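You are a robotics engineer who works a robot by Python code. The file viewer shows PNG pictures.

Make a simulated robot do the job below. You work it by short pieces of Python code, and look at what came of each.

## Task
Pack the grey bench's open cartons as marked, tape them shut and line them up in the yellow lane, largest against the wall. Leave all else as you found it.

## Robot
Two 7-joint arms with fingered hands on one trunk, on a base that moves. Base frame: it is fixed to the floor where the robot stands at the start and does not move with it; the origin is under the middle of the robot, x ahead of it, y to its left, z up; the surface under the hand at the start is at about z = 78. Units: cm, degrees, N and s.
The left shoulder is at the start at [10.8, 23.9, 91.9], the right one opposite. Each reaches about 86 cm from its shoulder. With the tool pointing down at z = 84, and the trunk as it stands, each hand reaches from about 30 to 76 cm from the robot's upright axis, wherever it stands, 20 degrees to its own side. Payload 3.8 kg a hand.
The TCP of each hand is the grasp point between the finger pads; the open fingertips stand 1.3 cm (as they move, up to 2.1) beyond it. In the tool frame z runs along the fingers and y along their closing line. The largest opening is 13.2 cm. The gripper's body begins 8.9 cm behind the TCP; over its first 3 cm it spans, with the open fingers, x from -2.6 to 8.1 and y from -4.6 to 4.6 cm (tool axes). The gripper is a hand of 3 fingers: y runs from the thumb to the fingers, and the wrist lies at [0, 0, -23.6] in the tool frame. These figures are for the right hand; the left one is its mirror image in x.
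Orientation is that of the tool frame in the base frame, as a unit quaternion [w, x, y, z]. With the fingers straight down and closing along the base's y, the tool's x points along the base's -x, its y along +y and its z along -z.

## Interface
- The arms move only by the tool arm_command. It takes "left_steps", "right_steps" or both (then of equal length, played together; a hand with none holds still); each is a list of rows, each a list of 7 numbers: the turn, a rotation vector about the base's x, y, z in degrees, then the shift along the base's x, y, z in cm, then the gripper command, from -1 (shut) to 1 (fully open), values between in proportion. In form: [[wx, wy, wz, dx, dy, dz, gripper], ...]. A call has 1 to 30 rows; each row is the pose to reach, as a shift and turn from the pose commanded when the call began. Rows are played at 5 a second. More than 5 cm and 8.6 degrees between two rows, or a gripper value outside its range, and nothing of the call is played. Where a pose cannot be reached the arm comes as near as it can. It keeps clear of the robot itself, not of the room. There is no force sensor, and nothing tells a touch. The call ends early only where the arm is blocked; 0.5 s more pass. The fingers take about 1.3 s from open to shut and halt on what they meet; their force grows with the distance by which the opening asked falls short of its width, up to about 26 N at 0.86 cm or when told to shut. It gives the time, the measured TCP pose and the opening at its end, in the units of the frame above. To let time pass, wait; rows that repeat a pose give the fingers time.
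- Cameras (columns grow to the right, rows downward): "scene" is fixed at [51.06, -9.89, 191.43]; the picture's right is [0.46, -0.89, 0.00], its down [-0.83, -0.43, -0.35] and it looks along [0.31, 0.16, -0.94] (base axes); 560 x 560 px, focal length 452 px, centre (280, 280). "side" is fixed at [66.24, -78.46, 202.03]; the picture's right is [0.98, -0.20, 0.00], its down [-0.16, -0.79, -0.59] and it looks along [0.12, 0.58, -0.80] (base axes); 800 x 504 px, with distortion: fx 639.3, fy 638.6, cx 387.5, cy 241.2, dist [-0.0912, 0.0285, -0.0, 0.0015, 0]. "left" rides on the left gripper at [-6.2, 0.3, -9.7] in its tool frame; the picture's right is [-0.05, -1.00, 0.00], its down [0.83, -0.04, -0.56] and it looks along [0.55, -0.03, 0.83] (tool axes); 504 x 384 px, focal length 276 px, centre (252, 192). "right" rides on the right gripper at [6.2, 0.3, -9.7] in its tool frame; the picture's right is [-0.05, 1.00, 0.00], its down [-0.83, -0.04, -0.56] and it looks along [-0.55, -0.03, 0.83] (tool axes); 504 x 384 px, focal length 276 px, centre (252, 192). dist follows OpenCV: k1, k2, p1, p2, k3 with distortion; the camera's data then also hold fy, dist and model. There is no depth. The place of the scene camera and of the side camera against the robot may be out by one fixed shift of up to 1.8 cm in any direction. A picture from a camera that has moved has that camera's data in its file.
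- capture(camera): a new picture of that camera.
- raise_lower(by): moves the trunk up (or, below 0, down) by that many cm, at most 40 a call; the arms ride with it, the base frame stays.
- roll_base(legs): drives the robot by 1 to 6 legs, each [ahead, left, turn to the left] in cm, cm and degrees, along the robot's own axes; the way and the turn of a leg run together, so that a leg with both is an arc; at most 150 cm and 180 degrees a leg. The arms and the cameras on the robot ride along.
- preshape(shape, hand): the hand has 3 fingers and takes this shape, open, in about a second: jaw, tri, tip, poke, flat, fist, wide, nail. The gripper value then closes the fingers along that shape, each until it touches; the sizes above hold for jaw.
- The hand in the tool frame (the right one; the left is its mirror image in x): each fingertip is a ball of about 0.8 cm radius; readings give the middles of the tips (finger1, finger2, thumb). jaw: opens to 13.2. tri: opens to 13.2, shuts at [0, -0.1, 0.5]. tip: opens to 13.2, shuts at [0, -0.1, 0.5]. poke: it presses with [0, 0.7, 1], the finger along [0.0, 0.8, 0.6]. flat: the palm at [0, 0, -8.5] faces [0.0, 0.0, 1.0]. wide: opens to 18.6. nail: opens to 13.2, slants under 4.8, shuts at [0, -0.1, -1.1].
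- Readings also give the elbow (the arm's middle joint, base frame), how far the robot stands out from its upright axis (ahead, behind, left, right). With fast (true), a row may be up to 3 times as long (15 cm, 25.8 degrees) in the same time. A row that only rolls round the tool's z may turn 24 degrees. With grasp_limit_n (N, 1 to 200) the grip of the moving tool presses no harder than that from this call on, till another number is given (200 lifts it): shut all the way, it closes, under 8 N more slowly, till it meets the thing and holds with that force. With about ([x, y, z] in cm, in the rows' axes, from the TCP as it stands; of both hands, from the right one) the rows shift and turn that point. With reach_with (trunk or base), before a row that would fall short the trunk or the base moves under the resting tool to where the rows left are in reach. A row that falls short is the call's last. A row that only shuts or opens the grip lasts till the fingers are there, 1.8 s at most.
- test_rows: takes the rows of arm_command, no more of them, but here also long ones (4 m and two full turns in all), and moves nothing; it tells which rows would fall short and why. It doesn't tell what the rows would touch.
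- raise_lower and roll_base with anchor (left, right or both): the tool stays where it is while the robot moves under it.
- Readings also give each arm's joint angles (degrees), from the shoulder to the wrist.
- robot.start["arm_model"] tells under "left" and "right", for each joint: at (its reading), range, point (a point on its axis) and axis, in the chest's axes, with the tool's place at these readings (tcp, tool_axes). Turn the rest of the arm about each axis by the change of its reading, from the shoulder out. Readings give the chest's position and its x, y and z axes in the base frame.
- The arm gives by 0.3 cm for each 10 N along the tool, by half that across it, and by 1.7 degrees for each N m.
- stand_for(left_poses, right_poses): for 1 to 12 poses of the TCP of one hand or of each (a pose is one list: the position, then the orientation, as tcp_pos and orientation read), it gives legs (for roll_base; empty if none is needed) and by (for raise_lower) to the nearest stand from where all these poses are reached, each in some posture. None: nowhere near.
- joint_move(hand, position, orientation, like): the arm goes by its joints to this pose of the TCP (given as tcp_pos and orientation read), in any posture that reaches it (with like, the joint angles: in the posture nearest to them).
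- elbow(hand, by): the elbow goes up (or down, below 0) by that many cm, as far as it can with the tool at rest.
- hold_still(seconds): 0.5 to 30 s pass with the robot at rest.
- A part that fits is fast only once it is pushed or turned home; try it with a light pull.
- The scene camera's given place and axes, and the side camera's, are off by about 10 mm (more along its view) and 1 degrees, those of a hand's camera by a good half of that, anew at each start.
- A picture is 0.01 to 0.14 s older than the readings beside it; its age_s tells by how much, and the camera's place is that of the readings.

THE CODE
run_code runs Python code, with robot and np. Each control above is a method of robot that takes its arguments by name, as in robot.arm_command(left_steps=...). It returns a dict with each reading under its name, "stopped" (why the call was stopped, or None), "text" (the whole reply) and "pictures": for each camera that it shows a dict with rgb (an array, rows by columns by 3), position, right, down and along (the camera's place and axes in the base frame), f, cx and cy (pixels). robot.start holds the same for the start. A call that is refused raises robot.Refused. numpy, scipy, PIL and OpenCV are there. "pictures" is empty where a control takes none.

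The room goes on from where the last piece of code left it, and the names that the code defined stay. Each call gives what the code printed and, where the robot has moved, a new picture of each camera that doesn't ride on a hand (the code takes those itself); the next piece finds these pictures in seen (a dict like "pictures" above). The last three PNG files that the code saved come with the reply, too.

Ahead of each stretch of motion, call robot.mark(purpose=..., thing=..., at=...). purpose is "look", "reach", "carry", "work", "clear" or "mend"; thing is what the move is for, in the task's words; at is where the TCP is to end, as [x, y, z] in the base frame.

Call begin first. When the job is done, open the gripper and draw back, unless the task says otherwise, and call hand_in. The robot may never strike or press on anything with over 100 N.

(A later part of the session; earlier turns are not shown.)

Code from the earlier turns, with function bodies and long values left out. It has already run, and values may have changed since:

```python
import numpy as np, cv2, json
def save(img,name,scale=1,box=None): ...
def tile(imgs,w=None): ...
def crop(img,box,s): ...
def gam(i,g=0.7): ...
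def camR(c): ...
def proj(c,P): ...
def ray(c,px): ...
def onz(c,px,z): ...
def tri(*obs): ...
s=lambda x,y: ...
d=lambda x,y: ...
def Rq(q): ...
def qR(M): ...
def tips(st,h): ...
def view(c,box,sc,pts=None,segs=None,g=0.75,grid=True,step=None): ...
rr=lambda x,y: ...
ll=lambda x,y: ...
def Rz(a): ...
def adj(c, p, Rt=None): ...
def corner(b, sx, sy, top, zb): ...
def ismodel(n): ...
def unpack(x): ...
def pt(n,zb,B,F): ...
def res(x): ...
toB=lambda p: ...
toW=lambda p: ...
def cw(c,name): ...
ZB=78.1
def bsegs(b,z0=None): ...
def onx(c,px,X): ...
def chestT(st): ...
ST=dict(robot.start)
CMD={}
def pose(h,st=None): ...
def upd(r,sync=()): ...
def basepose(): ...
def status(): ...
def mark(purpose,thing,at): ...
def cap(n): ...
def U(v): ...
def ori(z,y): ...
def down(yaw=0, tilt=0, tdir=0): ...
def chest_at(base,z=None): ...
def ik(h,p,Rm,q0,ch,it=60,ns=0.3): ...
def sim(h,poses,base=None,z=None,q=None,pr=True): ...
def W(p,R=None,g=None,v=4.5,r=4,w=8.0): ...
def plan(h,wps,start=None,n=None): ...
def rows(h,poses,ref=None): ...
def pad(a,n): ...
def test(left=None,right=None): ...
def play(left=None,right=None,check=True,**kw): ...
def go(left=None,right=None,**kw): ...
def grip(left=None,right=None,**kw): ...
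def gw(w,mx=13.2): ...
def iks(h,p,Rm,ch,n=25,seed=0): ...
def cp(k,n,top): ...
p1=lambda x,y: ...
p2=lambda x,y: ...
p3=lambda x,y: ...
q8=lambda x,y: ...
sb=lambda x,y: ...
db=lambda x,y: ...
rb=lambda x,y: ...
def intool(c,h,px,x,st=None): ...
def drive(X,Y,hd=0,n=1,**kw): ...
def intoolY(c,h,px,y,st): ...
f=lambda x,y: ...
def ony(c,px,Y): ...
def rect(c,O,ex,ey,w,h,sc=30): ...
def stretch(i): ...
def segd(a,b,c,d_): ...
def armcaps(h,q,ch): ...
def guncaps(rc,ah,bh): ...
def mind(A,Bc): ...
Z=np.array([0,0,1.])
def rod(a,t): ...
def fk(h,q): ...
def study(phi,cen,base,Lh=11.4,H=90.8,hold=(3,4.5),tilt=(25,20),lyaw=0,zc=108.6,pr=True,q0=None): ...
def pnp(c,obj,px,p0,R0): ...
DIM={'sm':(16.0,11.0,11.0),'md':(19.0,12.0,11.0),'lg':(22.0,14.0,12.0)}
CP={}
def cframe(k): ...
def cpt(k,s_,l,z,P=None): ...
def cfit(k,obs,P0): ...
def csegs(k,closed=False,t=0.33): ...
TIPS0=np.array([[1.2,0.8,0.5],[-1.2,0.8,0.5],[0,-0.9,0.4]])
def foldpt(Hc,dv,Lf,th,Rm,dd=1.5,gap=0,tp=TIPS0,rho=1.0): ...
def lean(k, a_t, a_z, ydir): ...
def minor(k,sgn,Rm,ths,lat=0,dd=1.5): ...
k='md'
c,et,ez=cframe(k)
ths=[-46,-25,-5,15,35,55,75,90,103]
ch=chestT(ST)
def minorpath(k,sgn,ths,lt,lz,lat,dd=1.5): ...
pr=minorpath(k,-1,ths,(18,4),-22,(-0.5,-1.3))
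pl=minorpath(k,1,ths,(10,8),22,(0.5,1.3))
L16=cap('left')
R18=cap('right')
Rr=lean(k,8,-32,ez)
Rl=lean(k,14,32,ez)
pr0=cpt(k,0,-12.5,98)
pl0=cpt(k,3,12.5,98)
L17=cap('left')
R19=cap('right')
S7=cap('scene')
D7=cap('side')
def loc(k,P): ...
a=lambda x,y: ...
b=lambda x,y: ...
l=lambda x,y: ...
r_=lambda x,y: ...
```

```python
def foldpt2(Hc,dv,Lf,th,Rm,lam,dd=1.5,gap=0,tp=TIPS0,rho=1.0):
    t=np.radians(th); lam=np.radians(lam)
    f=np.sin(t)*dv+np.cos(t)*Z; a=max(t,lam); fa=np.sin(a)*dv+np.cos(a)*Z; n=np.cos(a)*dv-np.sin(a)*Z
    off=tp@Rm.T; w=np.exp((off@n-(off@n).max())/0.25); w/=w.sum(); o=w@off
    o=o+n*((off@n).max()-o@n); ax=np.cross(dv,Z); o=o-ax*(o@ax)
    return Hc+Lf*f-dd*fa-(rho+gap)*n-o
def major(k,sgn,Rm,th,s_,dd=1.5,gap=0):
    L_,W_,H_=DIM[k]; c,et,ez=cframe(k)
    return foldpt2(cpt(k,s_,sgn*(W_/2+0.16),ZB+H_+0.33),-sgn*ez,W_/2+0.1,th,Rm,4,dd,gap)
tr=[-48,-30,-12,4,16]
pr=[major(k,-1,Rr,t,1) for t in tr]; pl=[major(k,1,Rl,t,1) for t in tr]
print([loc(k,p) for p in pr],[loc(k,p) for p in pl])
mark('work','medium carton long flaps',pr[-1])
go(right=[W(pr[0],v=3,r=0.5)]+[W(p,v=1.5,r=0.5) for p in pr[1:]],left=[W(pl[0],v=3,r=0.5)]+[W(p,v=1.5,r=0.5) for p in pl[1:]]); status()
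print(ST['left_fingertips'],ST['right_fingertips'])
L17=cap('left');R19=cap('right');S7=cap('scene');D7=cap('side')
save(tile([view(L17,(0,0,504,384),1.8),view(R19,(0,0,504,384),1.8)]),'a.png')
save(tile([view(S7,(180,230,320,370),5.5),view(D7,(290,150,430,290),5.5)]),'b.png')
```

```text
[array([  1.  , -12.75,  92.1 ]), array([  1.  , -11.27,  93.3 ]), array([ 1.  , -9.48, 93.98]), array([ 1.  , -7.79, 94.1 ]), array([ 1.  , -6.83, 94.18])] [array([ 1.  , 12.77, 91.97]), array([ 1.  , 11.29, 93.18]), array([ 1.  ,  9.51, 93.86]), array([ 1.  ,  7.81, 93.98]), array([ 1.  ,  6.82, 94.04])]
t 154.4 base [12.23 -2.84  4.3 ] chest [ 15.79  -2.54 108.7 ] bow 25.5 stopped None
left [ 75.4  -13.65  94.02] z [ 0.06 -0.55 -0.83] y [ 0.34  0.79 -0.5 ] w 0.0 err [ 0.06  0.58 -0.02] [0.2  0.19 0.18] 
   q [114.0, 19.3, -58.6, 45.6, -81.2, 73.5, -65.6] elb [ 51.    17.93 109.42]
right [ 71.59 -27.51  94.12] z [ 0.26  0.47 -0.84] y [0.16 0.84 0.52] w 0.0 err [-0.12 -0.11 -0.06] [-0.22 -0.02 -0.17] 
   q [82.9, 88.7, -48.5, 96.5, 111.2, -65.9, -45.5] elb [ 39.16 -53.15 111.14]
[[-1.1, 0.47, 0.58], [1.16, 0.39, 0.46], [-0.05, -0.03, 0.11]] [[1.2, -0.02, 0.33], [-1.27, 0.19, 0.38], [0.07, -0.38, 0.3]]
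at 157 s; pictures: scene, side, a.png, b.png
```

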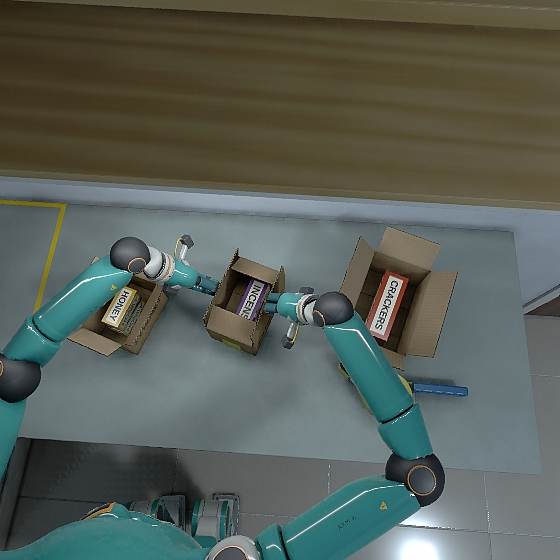

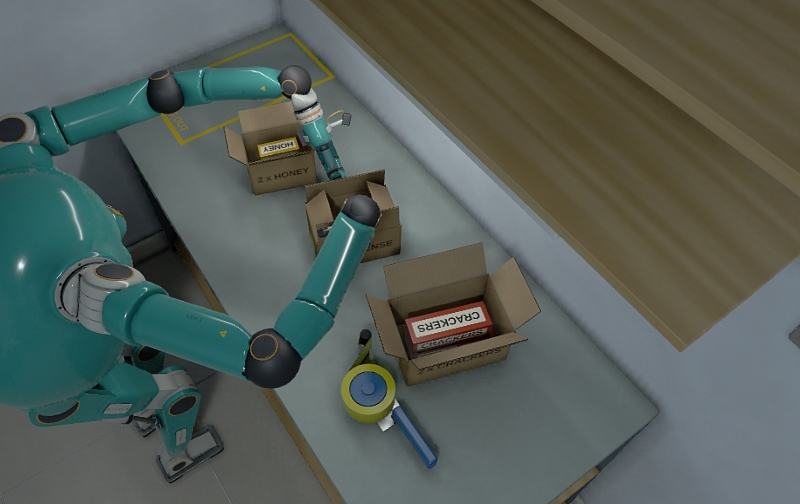

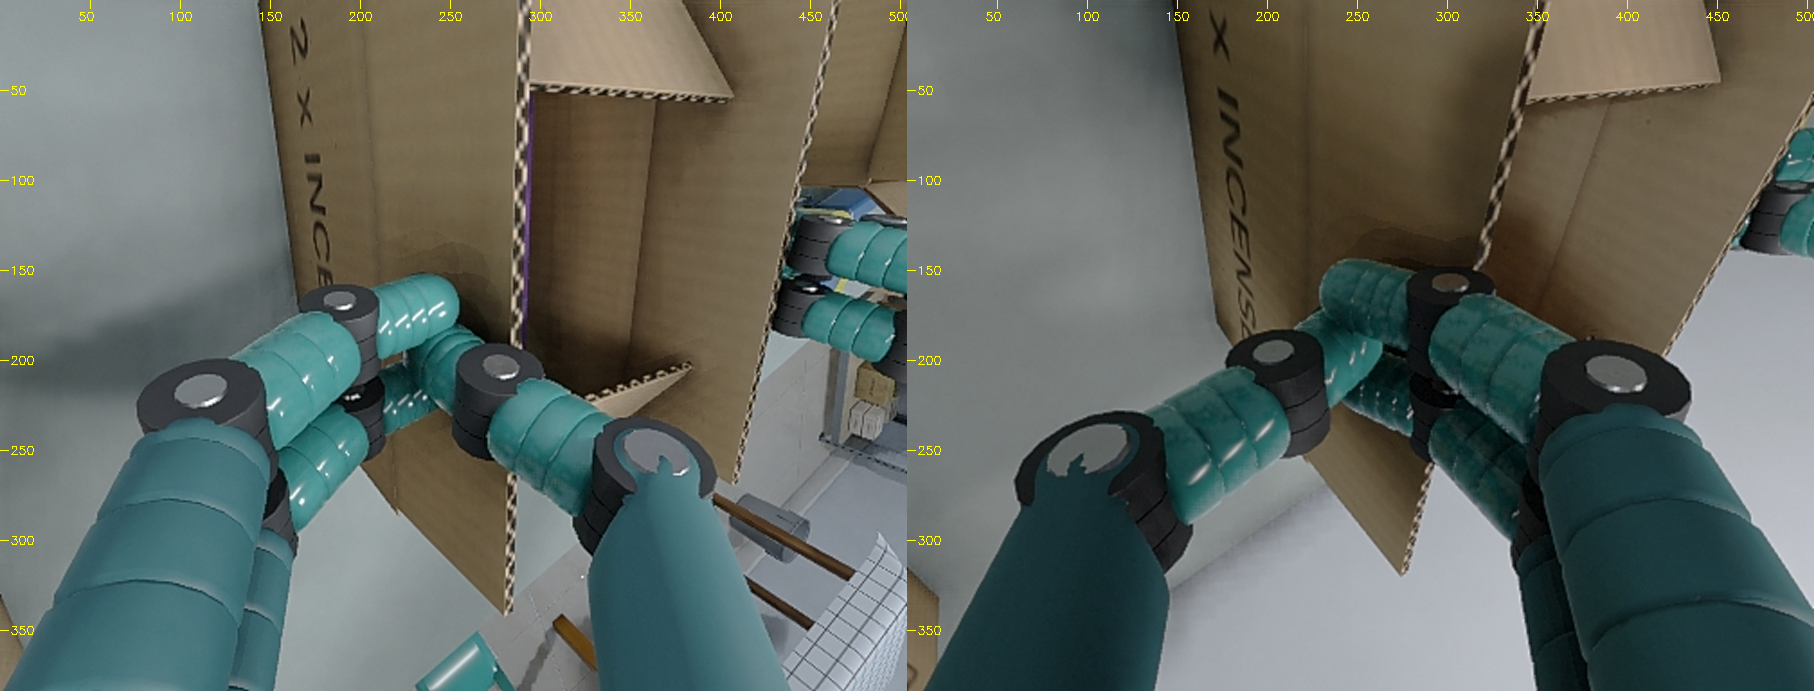

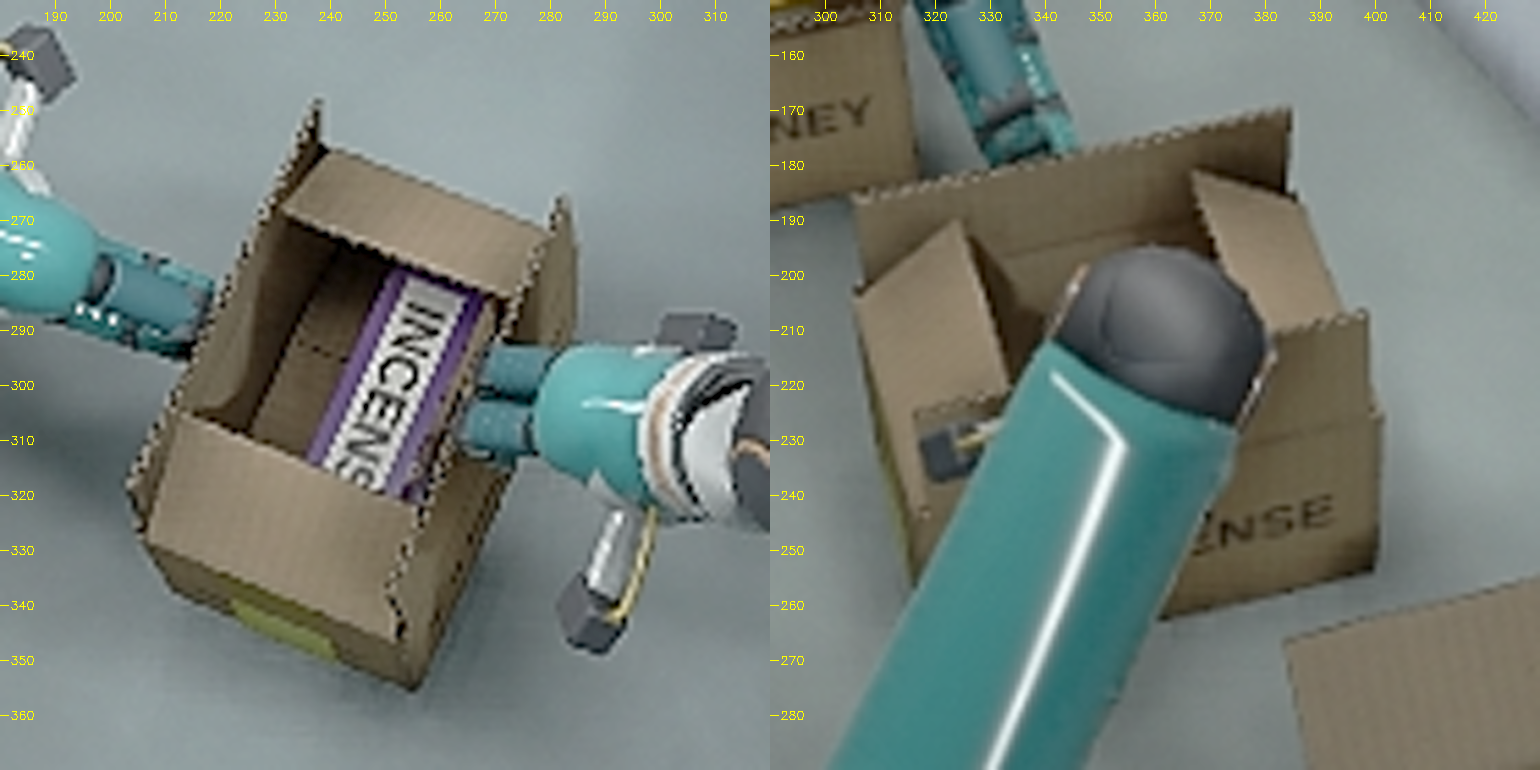

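```python
Rh=lean(k,6,15,et)
mark('mend','medium carton short flaps',cpt(k,0,3.6,96))
pR=major(k,-1,Rr,-14,1); pL=major(k,1,Rl,-25,1)
play(right=plan('right',[W(pR,v=1.2)]),left=plan('left',[W(pL,v=2,r=1),W(pL+[0,0,5.5],r=3),W(cpt(k,0,3.8,97.5),Rh,gw(10.6))])); status()
L17=cap('left');S7=cap('scene');D7=cap('side')
save(view(L17,(0,0,504,384),2,segs=csegs('md')),'a.png')
save(tile([view(S7,(180,230,320,370),5.5,segs=csegs('md')),view(D7,(290,150,430,290),5.5,segs=csegs('md'))]),'b.png')
```

```text
Traceback (most recent call last):
  File "code51", line 5, in <module>
    play(right=plan('right',[W(pR,v=1.2)]),left=plan('left',[W(pL,v=2,r=1),W(pL+[0,0,5.5],r=3),W(cpt(k,0,3.8,97.5),Rh,gw(10.6))])); status()
    ~~~~^^^^^^^^^^^^^^^^^^^^^^^^^^^^^^^^^^^^^^^^^^^^^^^^^^^^^^^^^^^^^^^^^^^^^^^^^^^^^^^^^^^^^^^^^^^^^^^^^^^^^^^^^^^^^^^^^^^^^^^^^^
  File "code11", line 91, in play
    if not ok: raise RuntimeError('NOT MOVED: '+txt)
               ^^^^^^^^^^^^^^^^^^^^^^^^^^^^^^^^^^^^^
RuntimeError: NOT MOVED: left hand would fall short: row 20, 21, 22, 23, 24, 25 (row 20: the arm is stretched; short by 0.5 cm and 5.0 degrees; no clear posture reaches the last pose from here; it does with the base 10.0 cm ahead and 0.0 to the left; it does with the tool turned by [4.0, -29.0, 8.0] degrees about the base axes; with reach_with the robot looks for a place from which the rows are in reach)
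at 158 s; pictures: scene, side
```

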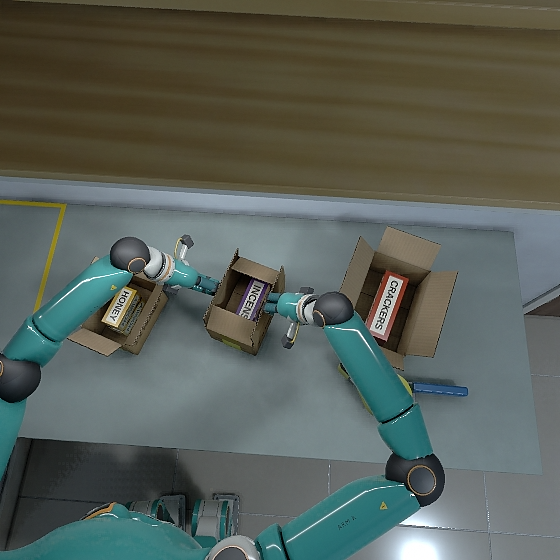

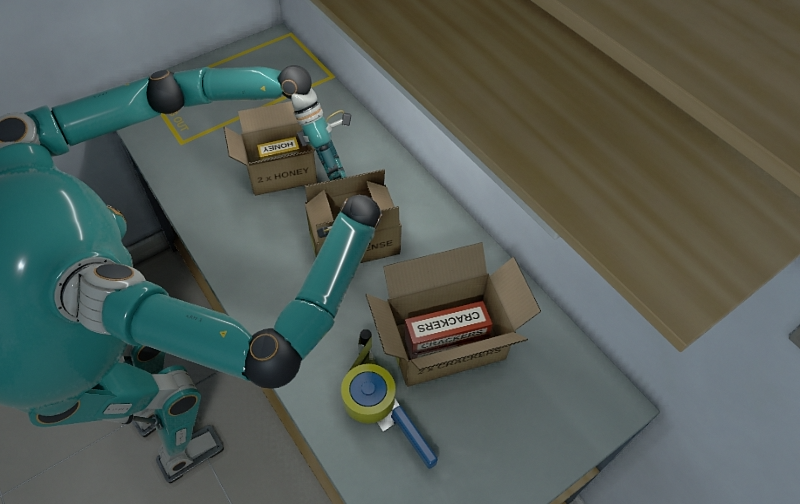

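```python
Rh=lean(k,3,-15,et); Rl2=lean(k,25,45,ez)
print(sim('left',[(major(k,1,Rl2,t,2.5,2.0),Rl2) for t in(0,45,90)]))
mark('mend','medium carton short flaps',cpt(k,0,-3.3,97))
pL=major(k,1,Rl,-14,1); pR=major(k,-1,Rr,-25,1)
play(left=plan('left',[W(pL,v=1.2)]),right=plan('right',[W(pR,v=2,r=1),W(pR+[0,0,5.5],r=3),W(cpt(k,0,-2.8,97.5),Rh,gw(10.6))])); status()
R19=cap('right');S7=cap('scene');D7=cap('side');L17=cap('left')
save(tile([view(L17,(0,0,504,384),1.8,segs=csegs('md')),view(R19,(0,0,504,384),1.8,segs=csegs('md'))]),'a.png')
```

```text
l [ 74.27 -12.47  93.35] err 0.0 [102  30 -55  66 -80  60 -70] elb [ 50  26 104]
  l [ 73.16 -16.51  94.03] err 0.0 [105  26 -58  65 -81  58 -66] elb [ 51  23 105]
  l [ 72.56 -18.67  91.76] err 0.0 [105  23 -60  63 -82  54 -65] elb [ 51  21 105]
[104.94  22.99 -59.98  63.48 -82.27  54.38 -65.2 ]
t 164.1 base [12.23 -2.84  4.3 ] chest [ 15.83  -2.44 108.61] bow 25.5 stopped None
left [ 76.03 -11.5   93.63] z [ 0.06 -0.56 -0.83] y [ 0.35  0.79 -0.5 ] w 0.0 err [-0.08 -0.06 -0.18] [-0.04  0.14  0.07] 
   q [112.7, 22.0, -58.1, 46.9, -80.6, 74.2, -67.5] elb [ 50.77  19.59 108.71]
right [ 73.74 -23.62  97.41] z [ 0.12  0.24 -0.96] y [-0.96  0.28 -0.05] w 10.38 err [-0.01  0.16 -0.09] [ 0.25  0.07 -0.24] 
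   q [100.5, 71.2, -51.8, 83.9, 97.6, -92.2, -122.1] elb [ 47.54 -45.56 111.78]
at 167 s; pictures: scene, side, a.png
```

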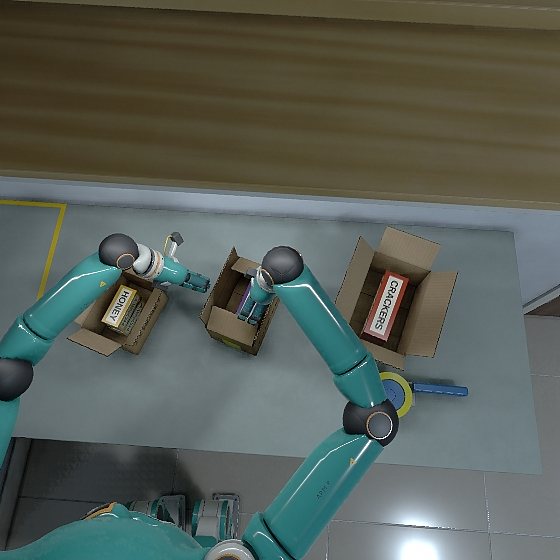

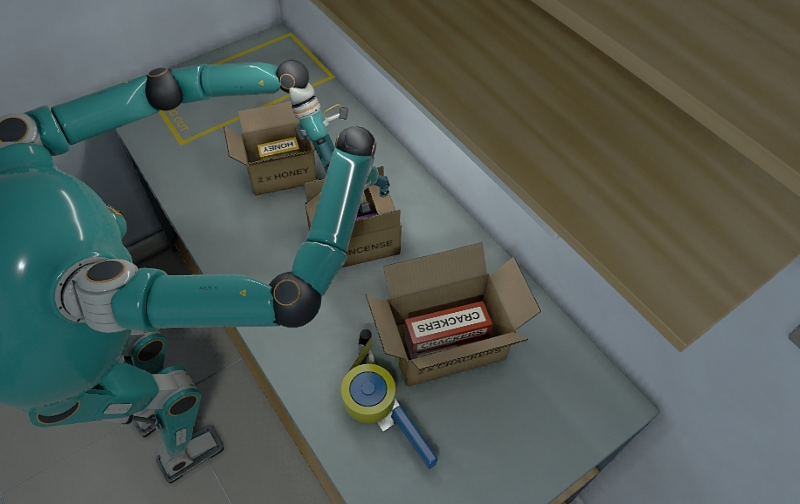

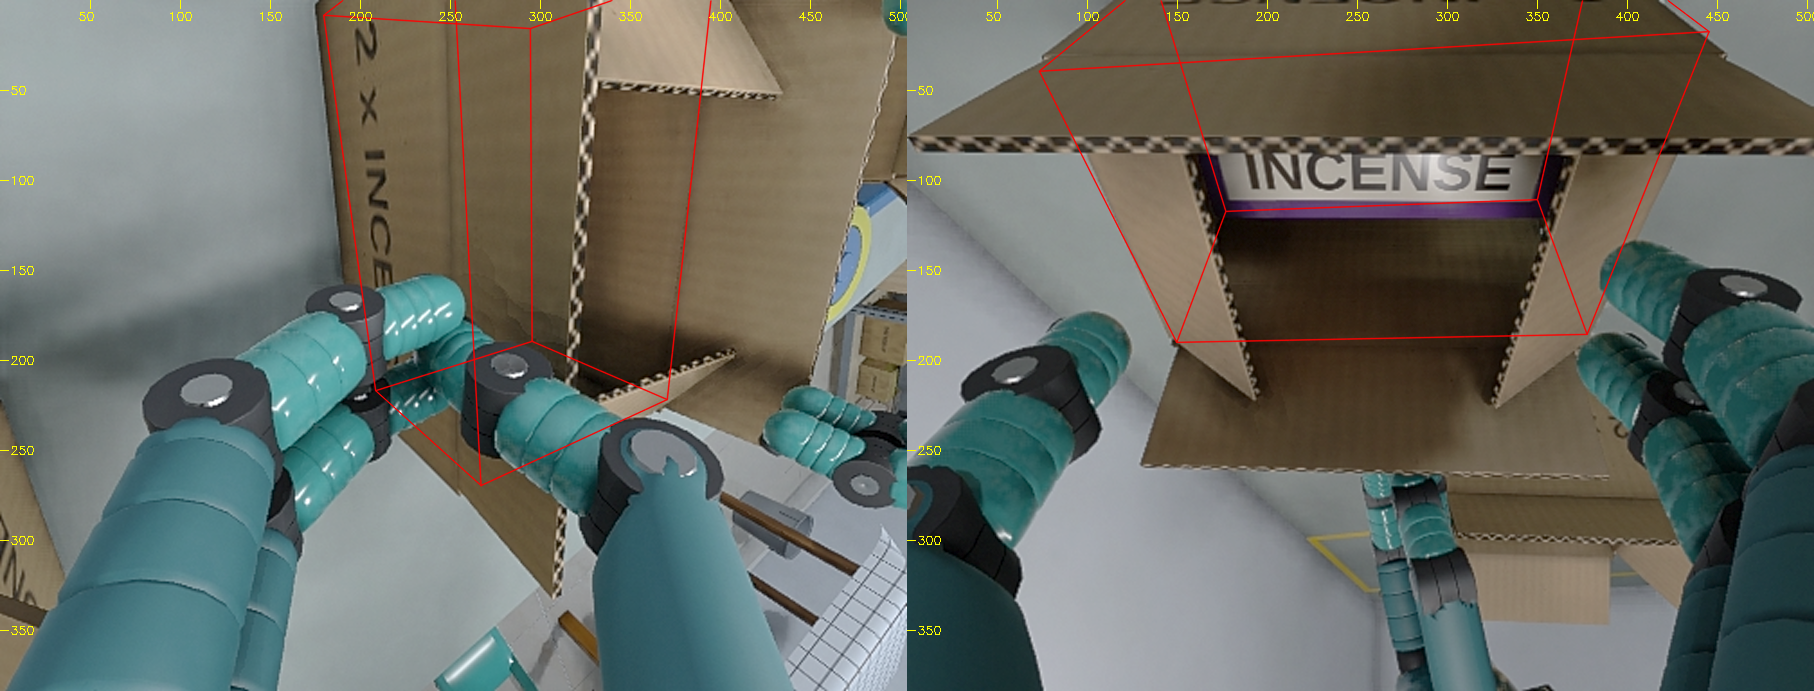

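```python
cfit('md',[(R19,(-9.7,-6.33,89.3),r_(1043,57)),(R19,(9.7,-6.33,89.3),r_(1726,57)),(R19,(-9.55,6,89.1),r_(1175,342)),(L17,(9.7,6.33,89.3),l(459,495))],CP['md'])
c,et,ez=cframe(k)
Rh=lean(k,0,-11,et); Rl2=lean(k,25,45,ez)
ph=cpt(k,0,-3.0,90.3)
mark('work','medium carton short flaps',ph)
go(right=[W(ph+[0,0,4.5],Rh,v=2.5),W(ph,v=1.5)],left=[W(major(k,1,Rl2,-12,0,1.7),Rl2)])
R20=cap('right')
ths=[8,25,42,58,72,83,91]
pl=[major(k,1,Rl2,t,0,1.7+0.7*t/90) for t in ths]
mark('work','medium carton long flap',pl[-1])
play(left=[(p,Rl2,-1) for p in pl]); status(); print(ST['left_fingertips'],ST['right_fingertips'])
R21=cap('right');L18=cap('left')
save(tile([view(R20,(0,0,504,384),1.8,segs=csegs('md')),view(R21,(0,0,504,384),1.8)]),'a.png'); save(view(L18,(0,0,504,384),1.8,segs=csegs('md',True)),'b.png')
```

```text
md [ 74.42 -20.6  -18.26] res cm [-0.13  0.08  0.09 -0.01 -0.1  -0.04 -0.04  0.24]
t 172.3 base [12.22 -2.85  4.3 ] chest [ 15.94  -2.52 108.58] bow 25.5 stopped None
left [ 75.18 -18.31  92.04] z [ 0.09 -0.74 -0.67] y [ 0.5   0.62 -0.61] w 0.0 err [0.07 0.2  0.34] [-0.06  0.04  0.22] 
   q [106.3, 17.4, -54.3, 49.2, -79.9, 60.7, -77.7] elb [ 50.82  18.27 104.62]
right [ 73.4  -23.3   90.46] z [ 0.06  0.18 -0.98] y [-0.95  0.31 -0.  ] w 10.59 err [-0.08  0.15  0.16] [ 0.09 -0.13  0.06] 
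   q [95.4, 67.9, -54.4, 84.0, 93.6, -89.7, -119.4] elb [ 47.92 -44.89 108.71]
[[-1.24, 0.24, 0.42], [1.19, 0.13, 0.46], [0.01, -0.17, 0.21]] [[1.21, 6.21, 0.61], [-1.24, 6.03, 0.59], [-0.04, -6.2, 0.33]]
at 174 s; pictures: scene, side, a.png, b.png
```

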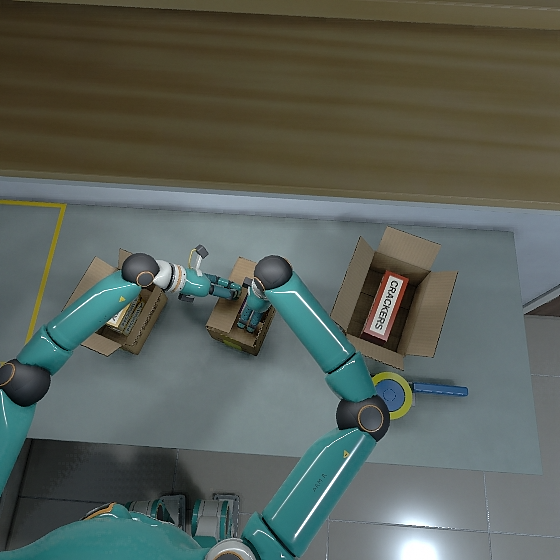

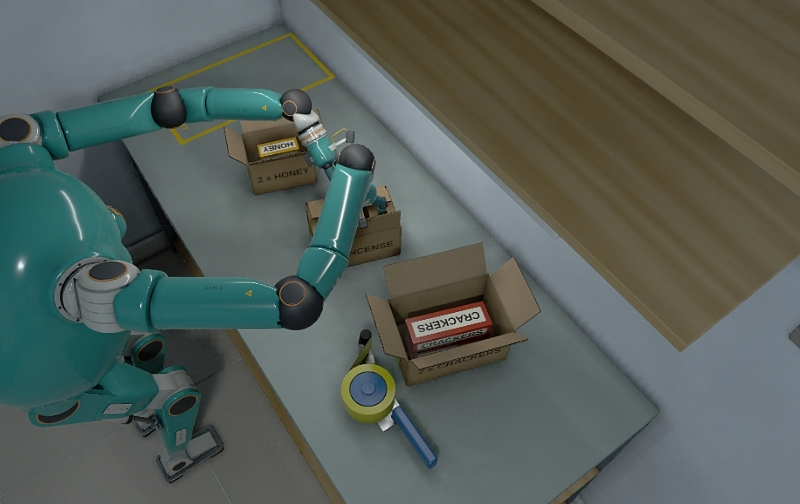

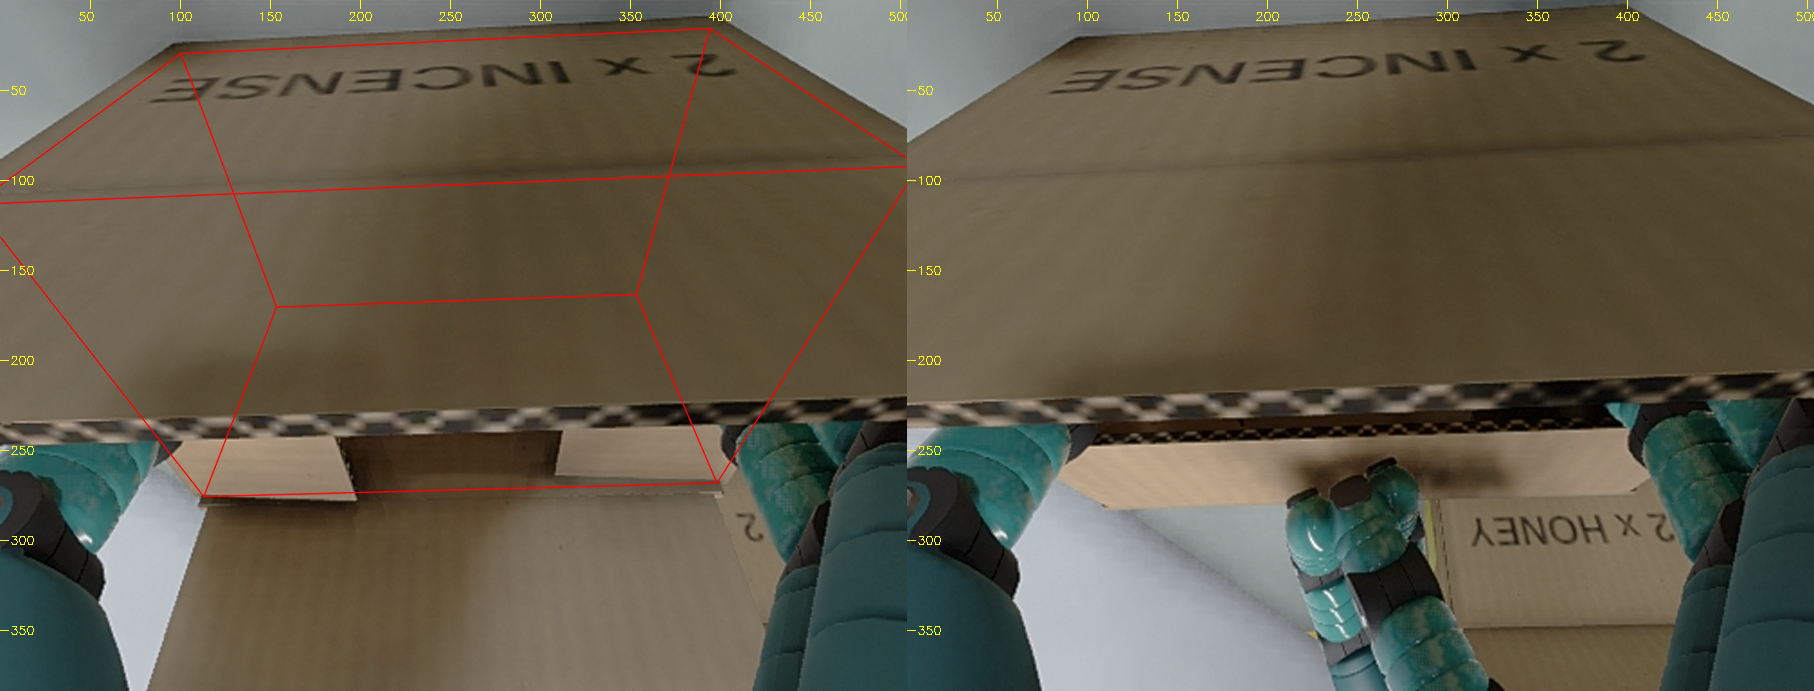

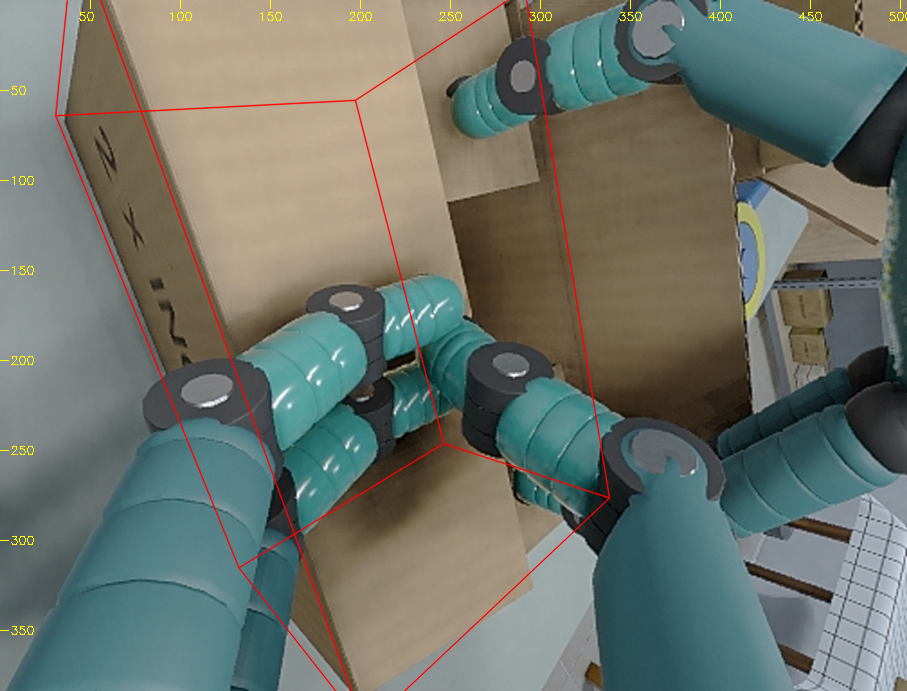

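```python
TIPS0=np.array([[1.2,0.2,0.44],[-1.2,0.2,0.44],[0,-0.2,0.25]])
TP4=np.array([[1.2,2.8,0.5],[-1.2,2.8,0.5],[0,-2.8,0.4]])
def major(k,sgn,Rm,th,s_,dd=1.5,gap=0,tp=None,lam=4):
    L_,W_,H_=DIM[k]; c,et,ez=cframe(k)
    return foldpt2(cpt(k,s_,sgn*(W_/2+0.16),ZB+H_+0.33),-sgn*ez,W_/2+0.1,th,Rm,lam,dd,gap,TIPS0 if tp is None else tp)
CP['md'][:2]+=-0.3*ez[:2]
pl=major(k,1,Rl2,90,0,2.4); print(loc(k,pl))
Rr2=lean(k,0,-18,et)
ths=[-18,0,20,38,55,70,82,90]
pr=[major(k,-1,Rr2,t,0,1.7+1.0*max(t,0)/90,tp=TP4,lam=-18) for t in ths]; print([loc(k,p) for p in pr])
mark('work','medium carton long flap',pr[-1])
p0=CMD['right'][0]
A=plan('right',[W(p0+[0,0,7.5]+0.3*ez,v=3,r=2),W(pr[0]+[0,0,4.3],Rr2,gw(4),r=2),W(pr[0],v=2.5)])+[(p,Rr2,gw(4)) for p in pr[1:]]
play(right=A,left=plan('left',[W(pl,v=0.6)])); status(); print(ST['left_fingertips'],ST['right_fingertips'])
R21=cap('right');L18=cap('left')
save(tile([view(L18,(0,0,504,384),1.8,segs=csegs('md',True)),view(R21,(0,0,504,384),1.8,segs=csegs('md',True))]),'a.png')
```

```text
[ 0.    2.61 91.35]
[array([-0.  , -9.77, 93.41]), array([-0.  , -8.46, 93.94]), array([ 0.  , -6.96, 93.81]), array([-0.  , -5.76, 93.33]), array([-0.  , -4.71, 92.68]), array([-0.  , -3.41, 92.07]), array([-0.  , -2.38, 91.68]), array([ 0.  , -2.01, 91.28])]
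t 178.4 base [12.23 -2.84  4.3 ] chest [ 15.59  -2.55 108.88] bow 25.2 stopped None
left [ 75.02 -18.42  91.87] z [ 0.09 -0.74 -0.67] y [ 0.5   0.62 -0.61] w 0.0 err [-0.12 -0.02  0.52] [-0.06  0.04  0.22] 
   q [105.4, 17.2, -54.4, 49.1, -79.9, 60.2, -78.2] elb [ 50.66  18.67 104.82]
right [ 73.42 -22.78  91.88] z [ 0.1   0.29 -0.95] y [-0.95  0.32 -0.01] w 4.09 err [-0.27  0.01  0.6 ] [-0.44 -0.22 -0.28] 
   q [92.3, 70.2, -51.0, 85.6, 96.8, -85.1, -120.6] elb [ 47.04 -46.39 108.82]
[[-1.24, 0.24, 0.42], [1.19, 0.13, 0.46], [-0.05, -0.14, 0.3]] [[1.21, 2.8, 0.4], [-1.21, 3.02, 0.62], [-0.01, -2.81, 0.37]]
at 180 s; pictures: scene, side, a.png
```

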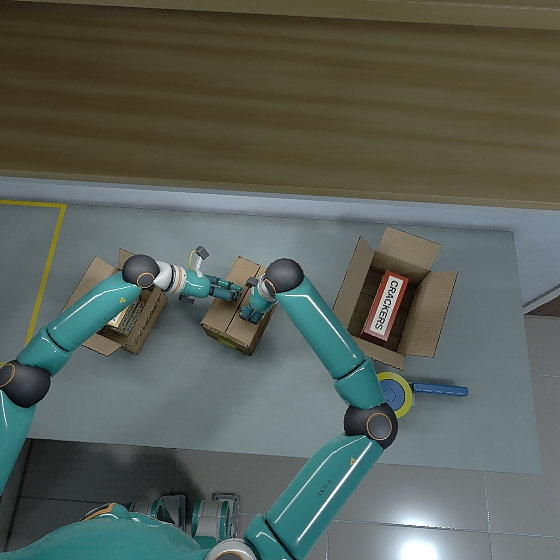

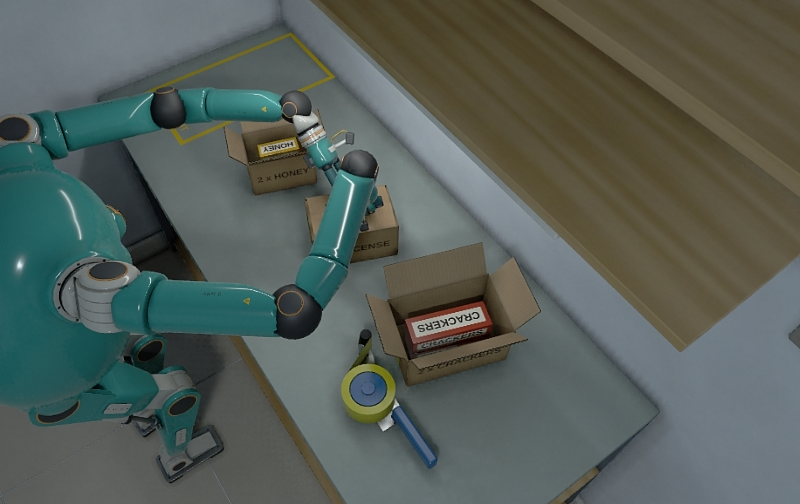

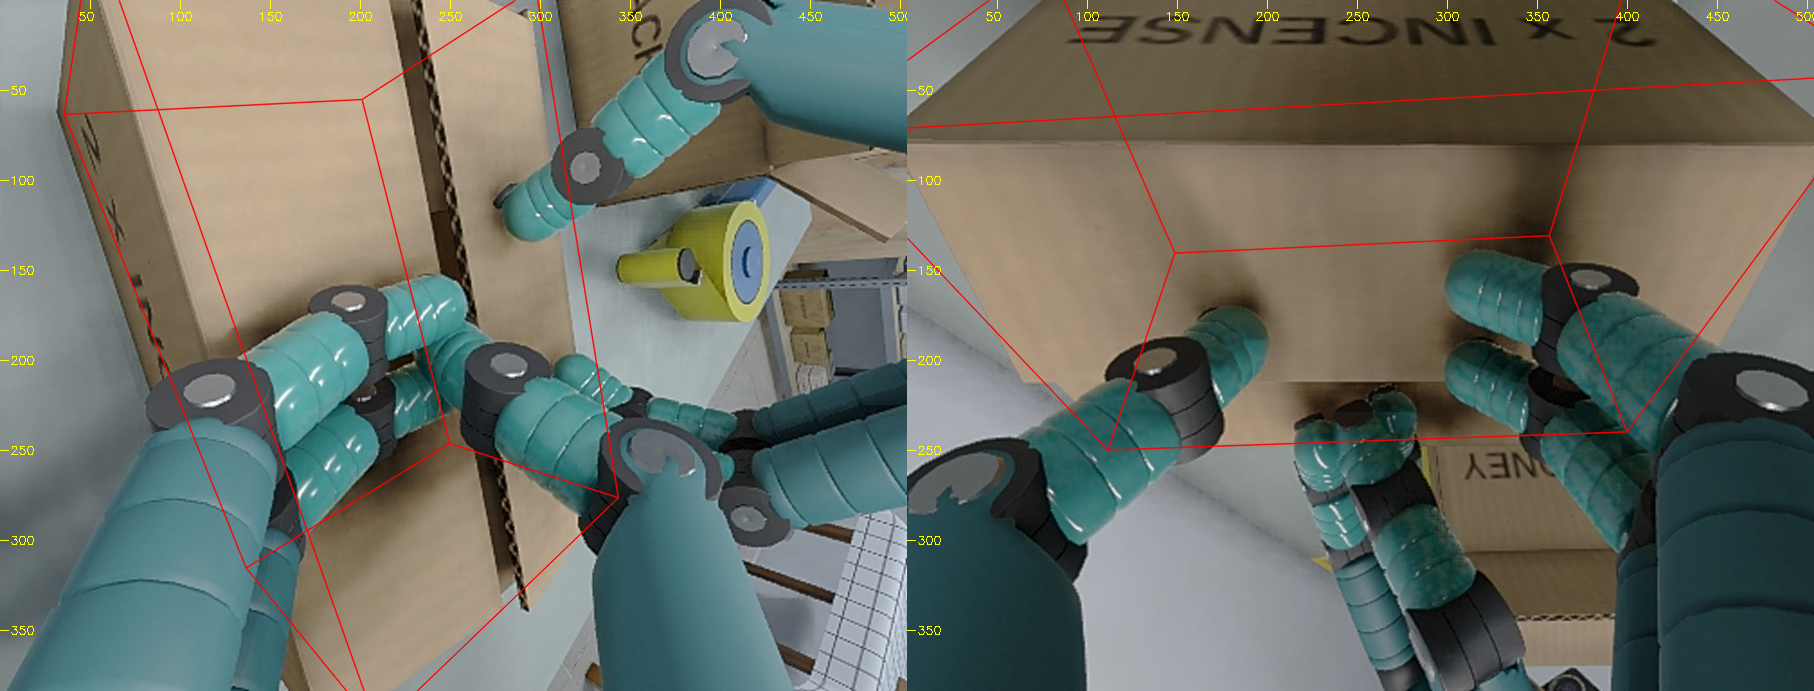

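```python
mark('work','medium carton long flaps',CMD['right'][0]-[0,0,0.8])
go(right=[W(CMD['right'][0]-[0,0,0.8],v=0.5)],left=[W(CMD['left'][0]-[0,0,0.75],v=0.5)]); status(); print(ST['left_fingertips'],ST['right_fingertips'])
for h in('left','right'): print([loc(k,toW(t)) for t in tips(ST,h)])
R21=cap('right');L18=cap('left');S8=cap('scene');D8=cap('side')
save(tile([view(L18,(0,0,504,384),1.8,segs=csegs('md',True)),view(R21,(0,0,504,384),1.8,segs=csegs('md',True))]),'a.png')
save(tile([view(S8,(180,230,320,370),5.5,segs=csegs('md',True)),view(D8,(290,150,430,290),5.5,segs=csegs('md',True))]),'b.png')
```

```text
t 181.8 base [12.23 -2.84  4.3 ] chest [ 15.56  -2.49 108.89] bow 25.2 stopped None
left [ 75.23 -18.32  91.14] z [ 0.09 -0.74 -0.67] y [ 0.5   0.61 -0.61] w 0.0 err [0.09 0.08 0.54] [-0.2  -0.05  0.13] 
   q [105.0, 17.0, -54.5, 48.8, -80.0, 59.8, -78.8] elb [ 50.17  18.39 104.26]
right [ 73.76 -22.68  91.39] z [ 0.09  0.3  -0.95] y [-0.95  0.31  0.  ] w 4.03 err [0.06 0.11 0.91] [0.14 0.12 0.05] 
   q [91.9, 69.7, -51.0, 84.7, 97.0, -84.9, -121.5] elb [ 47.23 -46.26 108.37]
[[-1.14, 0.19, 0.39], [1.18, -0.12, 0.36], [0.09, -0.14, 0.15]] [[1.19, 2.88, 0.53], [-1.25, 2.72, 0.51], [-0.01, -2.81, 0.37]]
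[array([-1.27,  2.59, 91.25]), array([ 0.93,  2.38, 90.47]), array([ 0.02,  2.51, 91.09])]
[array([ 2.86, -2.85, 90.52]), array([ 2.7 , -0.54, 91.3 ]), array([-2.83, -1.76, 91.03])]
at 184 s; pictures: scene, side, a.png, b.png
```

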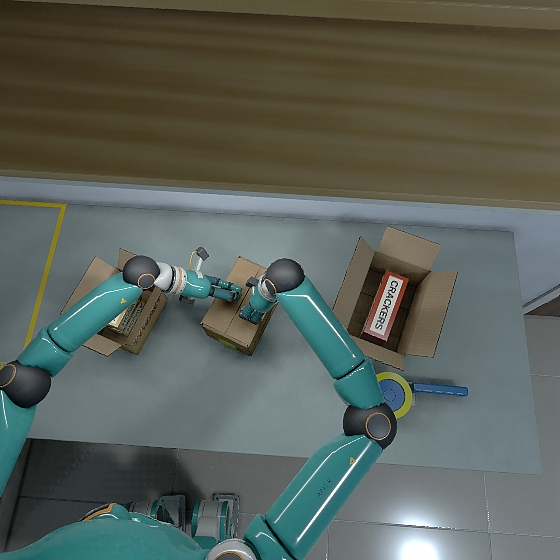

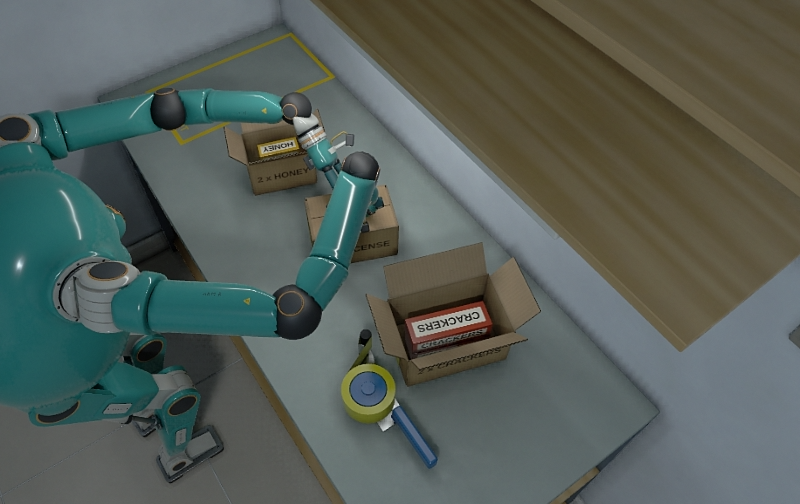

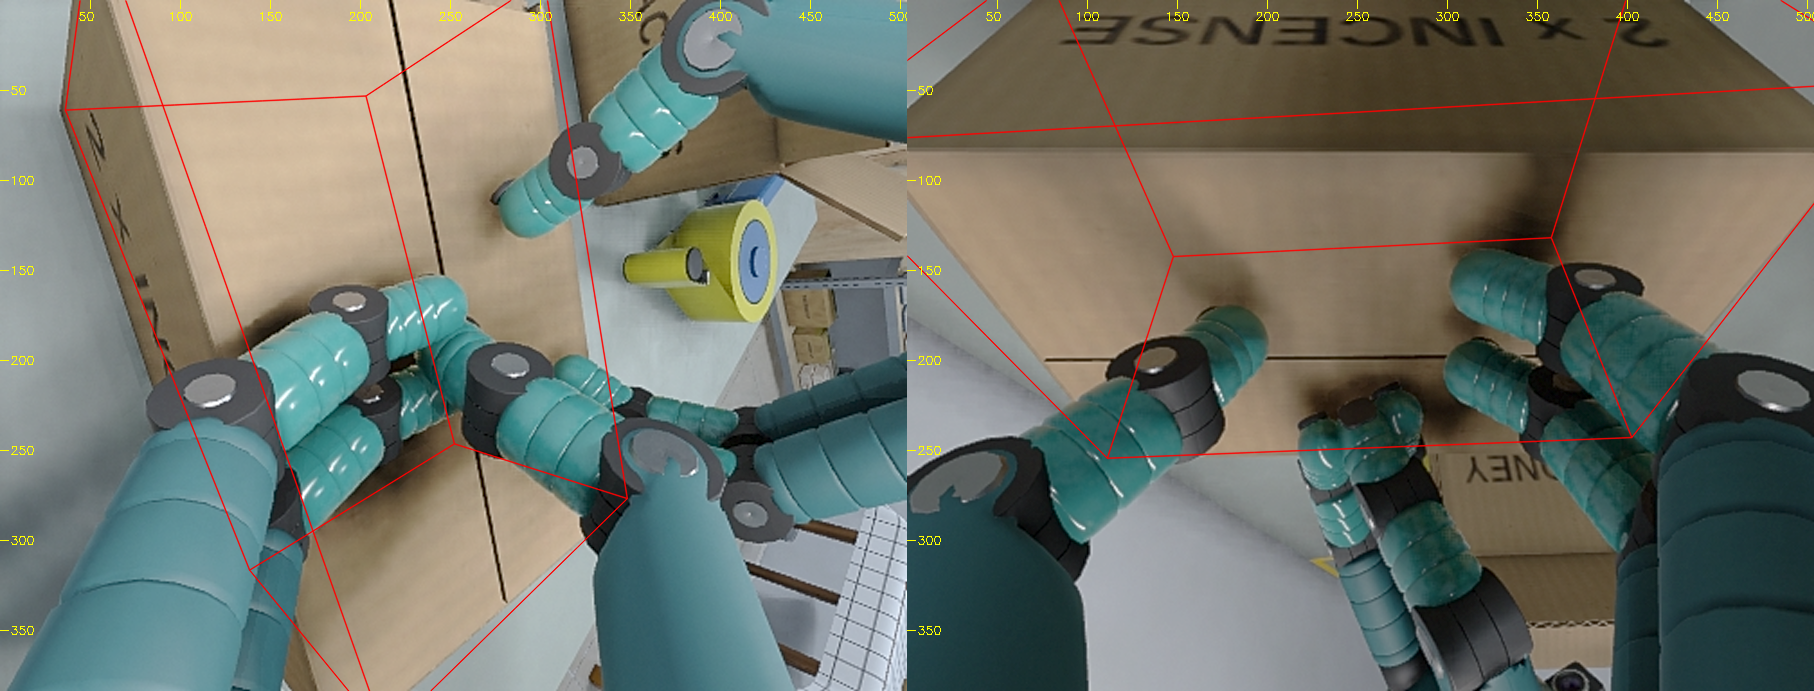

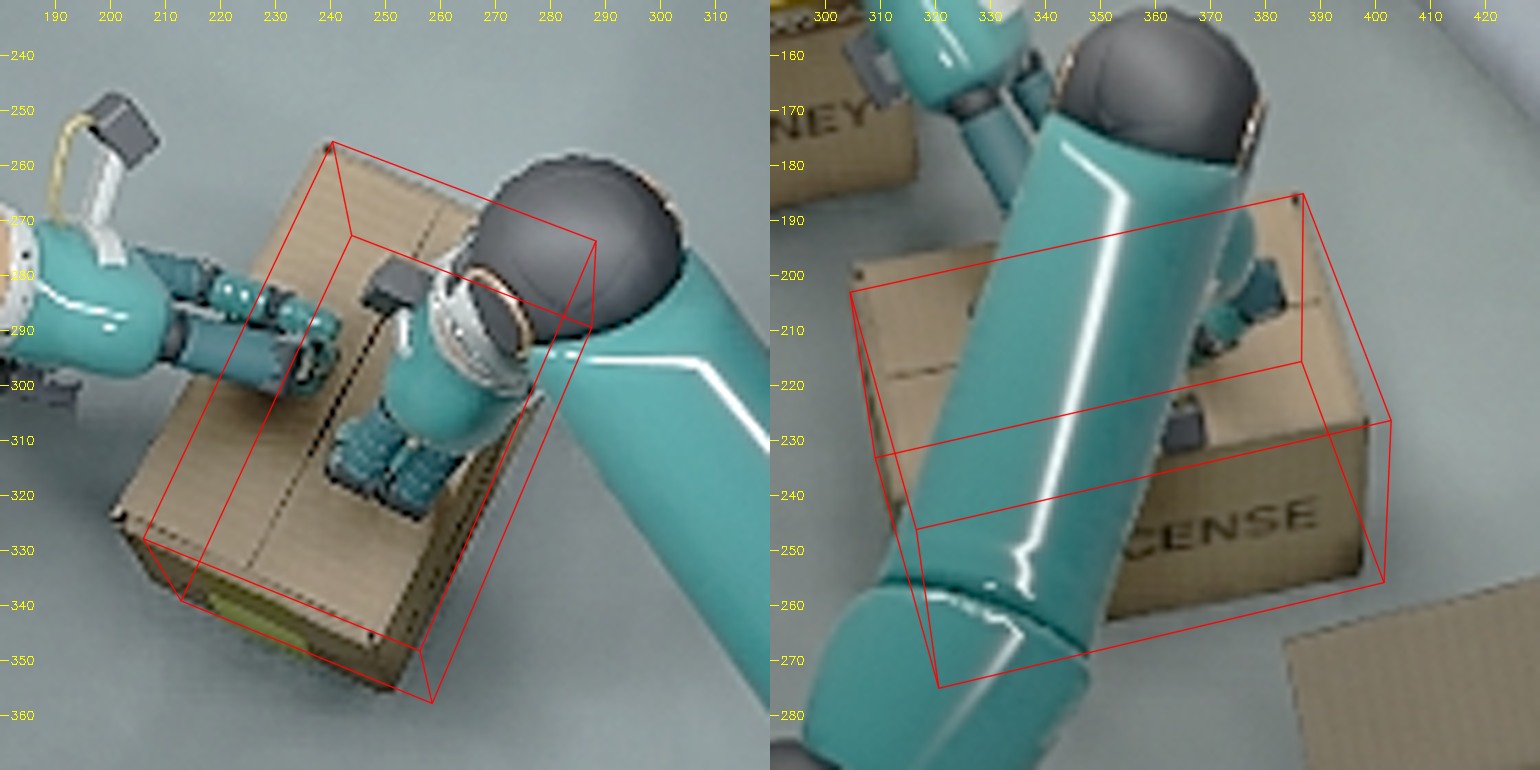

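```python
def sync(h):
    p,Rm=pose(h); CMD[h]=(p,Rm)
def minorR(k,th,lt,lz,lat,w):
    L_,W_,H_=DIM[k]; c,et,ez=cframe(k); Rm=lean(k,lt,lz,et)
    tp=np.array([[0,-(w/2+0.8),0.4]])
    return foldpt2(cpt(k,-(L_/2+0.16),lat,ZB+H_),et,W_/2-0.1,th,Rm,-5,1.4+0.8*max(th,0)/90,0,tp),Rm,gw(w)
def minorL(k,th,lt,lz,lat):
    L_,W_,H_=DIM[k]; c,et,ez=cframe(k); Rm=lean(k,lt,lz,ez)
    return foldpt2(cpt(k,(L_/2+0.16),lat,ZB+H_),-et,W_/2-0.1,th,Rm,-lt,1.5+0.8*max(th,0)/90,0,TIPS0),Rm,-1
def minors(k,lt0=15):
    ths=[-52,-30,-8,14,35,55,72]; n=len(ths)-1
    A=[minorR(k,t,lt0+(5-lt0)*i/n,-18+4*i/n,-2.0-1.0*i/n,3.2) for i,t in enumerate(ths)]
    Bq=[minorL(k,t,10,20,2.0+0.3*i/n) for i,t in enumerate(ths)]
    return A,Bq
k='sm'; c,et,ez=cframe(k)
A,Bq=minors(k)
for a_,b_ in zip(A,Bq): print(loc(k,a_[0]),loc(k,b_[0]))
ch=chestT(ST)
for i in(0,3,6):
    qr=sim('right',[A[i]]); ql=sim('left',[Bq[i]]); print(mind(armcaps('right',qr,ch),armcaps('left',ql,ch)))
wl=[W(CMD['left'][0]+[0,1.5,7.5],v=3,r=3),W(Bq[0][0]+[0,0,6]+et*0.5,Bq[0][1],r=2.5),W(Bq[0][0],v=2.5)]
wr=[W(CMD['right'][0]+[0,-0.5,7.5],v=3,r=3),W(A[0][0]+[0,0,6],A[0][1],A[0][2],r=2.5),W(A[0][0],v=2.5)]
PL=plan('left',wl); PR=plan('right',wr); n=max(len(PL),len(PR)); PL=pad(plan('left',wl,n=n-2),n); PR=plan('right',wr,n=n)
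def simpair(PL,PR,step=2):
    ch=chestT(ST); ql=ST['left_joint angles']; qr=ST['right_joint angles']; n=max(len(PL),len(PR)); PL=pad(PL,n);PR=pad(PR,n); out=[]
    for i in list(range(0,n,step))+[n-1]:
        ql,e1,_=ik('left',*PL[i][:2],ql,ch,it=25); qr,e2,_=ik('right',*PR[i][:2],qr,ch,it=25)
        out.append((float(mind(armcaps('right',qr,ch),armcaps('left',ql,ch))[0]),round(float(e1),1),round(float(e2),1)))
    return out
print(simpair(PL,PR))
```

```text
[-10.86  -2.    90.75] [14.4   2.   91.04]
[-9.31 -2.17 92.16] [12.85  2.05 92.39]
[-7.35 -2.33 92.9 ] [10.96  2.1  93.09]
[-5.76 -2.5  93.1 ] [ 9.48  2.15 93.27]
[-4.43 -2.67 92.75] [ 8.18  2.2  92.89]
[-3.43 -2.83 92.06] [ 7.14  2.25 92.18]
[-2.85 -3.   91.28] [ 6.1  2.3 91.5]
  r [80.77  3.74 90.75] err 0.0 [ 111   31  -66   60   76  -76 -102] elb [ 54 -24 109]
  l [57.97 15.35 91.04] err 0.0 [ 94  76 -58 114 -76  74 -54] elb [ 38  47 111]
(np.float64(14.5), 'palm', 'cam')
  r [75.76  4.84 93.1 ] err 0.0 [114  34 -67  68  82 -81 -97] elb [ 54 -25 112]
  l [62.7  13.97 93.27] err 0.0 [101  69 -60 102 -74  78 -58] elb [ 41  44 111]
(np.float64(8.4), 'palm', 'cam')
  r [72.83  5.27 91.28] err 0.0 [113  34 -68  71  86 -82 -96] elb [ 54 -25 111]
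  l [65.96 13.07 91.5 ] err 0.0 [101  64 -62  94 -76  78 -61] elb [ 43  42 110]
(np.float64(3.7), 'knuck', 'knuck')
[(3.2, 0.0, 0.0), (5.4, 0.0, 0.0), (8.4, 0.0, 0.0), (11.7, 0.0, 0.0), (16.0, 0.0, 0.0), (15.9, 0.0, 0.0), (14.2, 0.0, 0.0), (14.5, 0.0, 0.0), (14.5, 0.0, 0.0)]
at 184 s; pictures: none, as the robot has not moved
```

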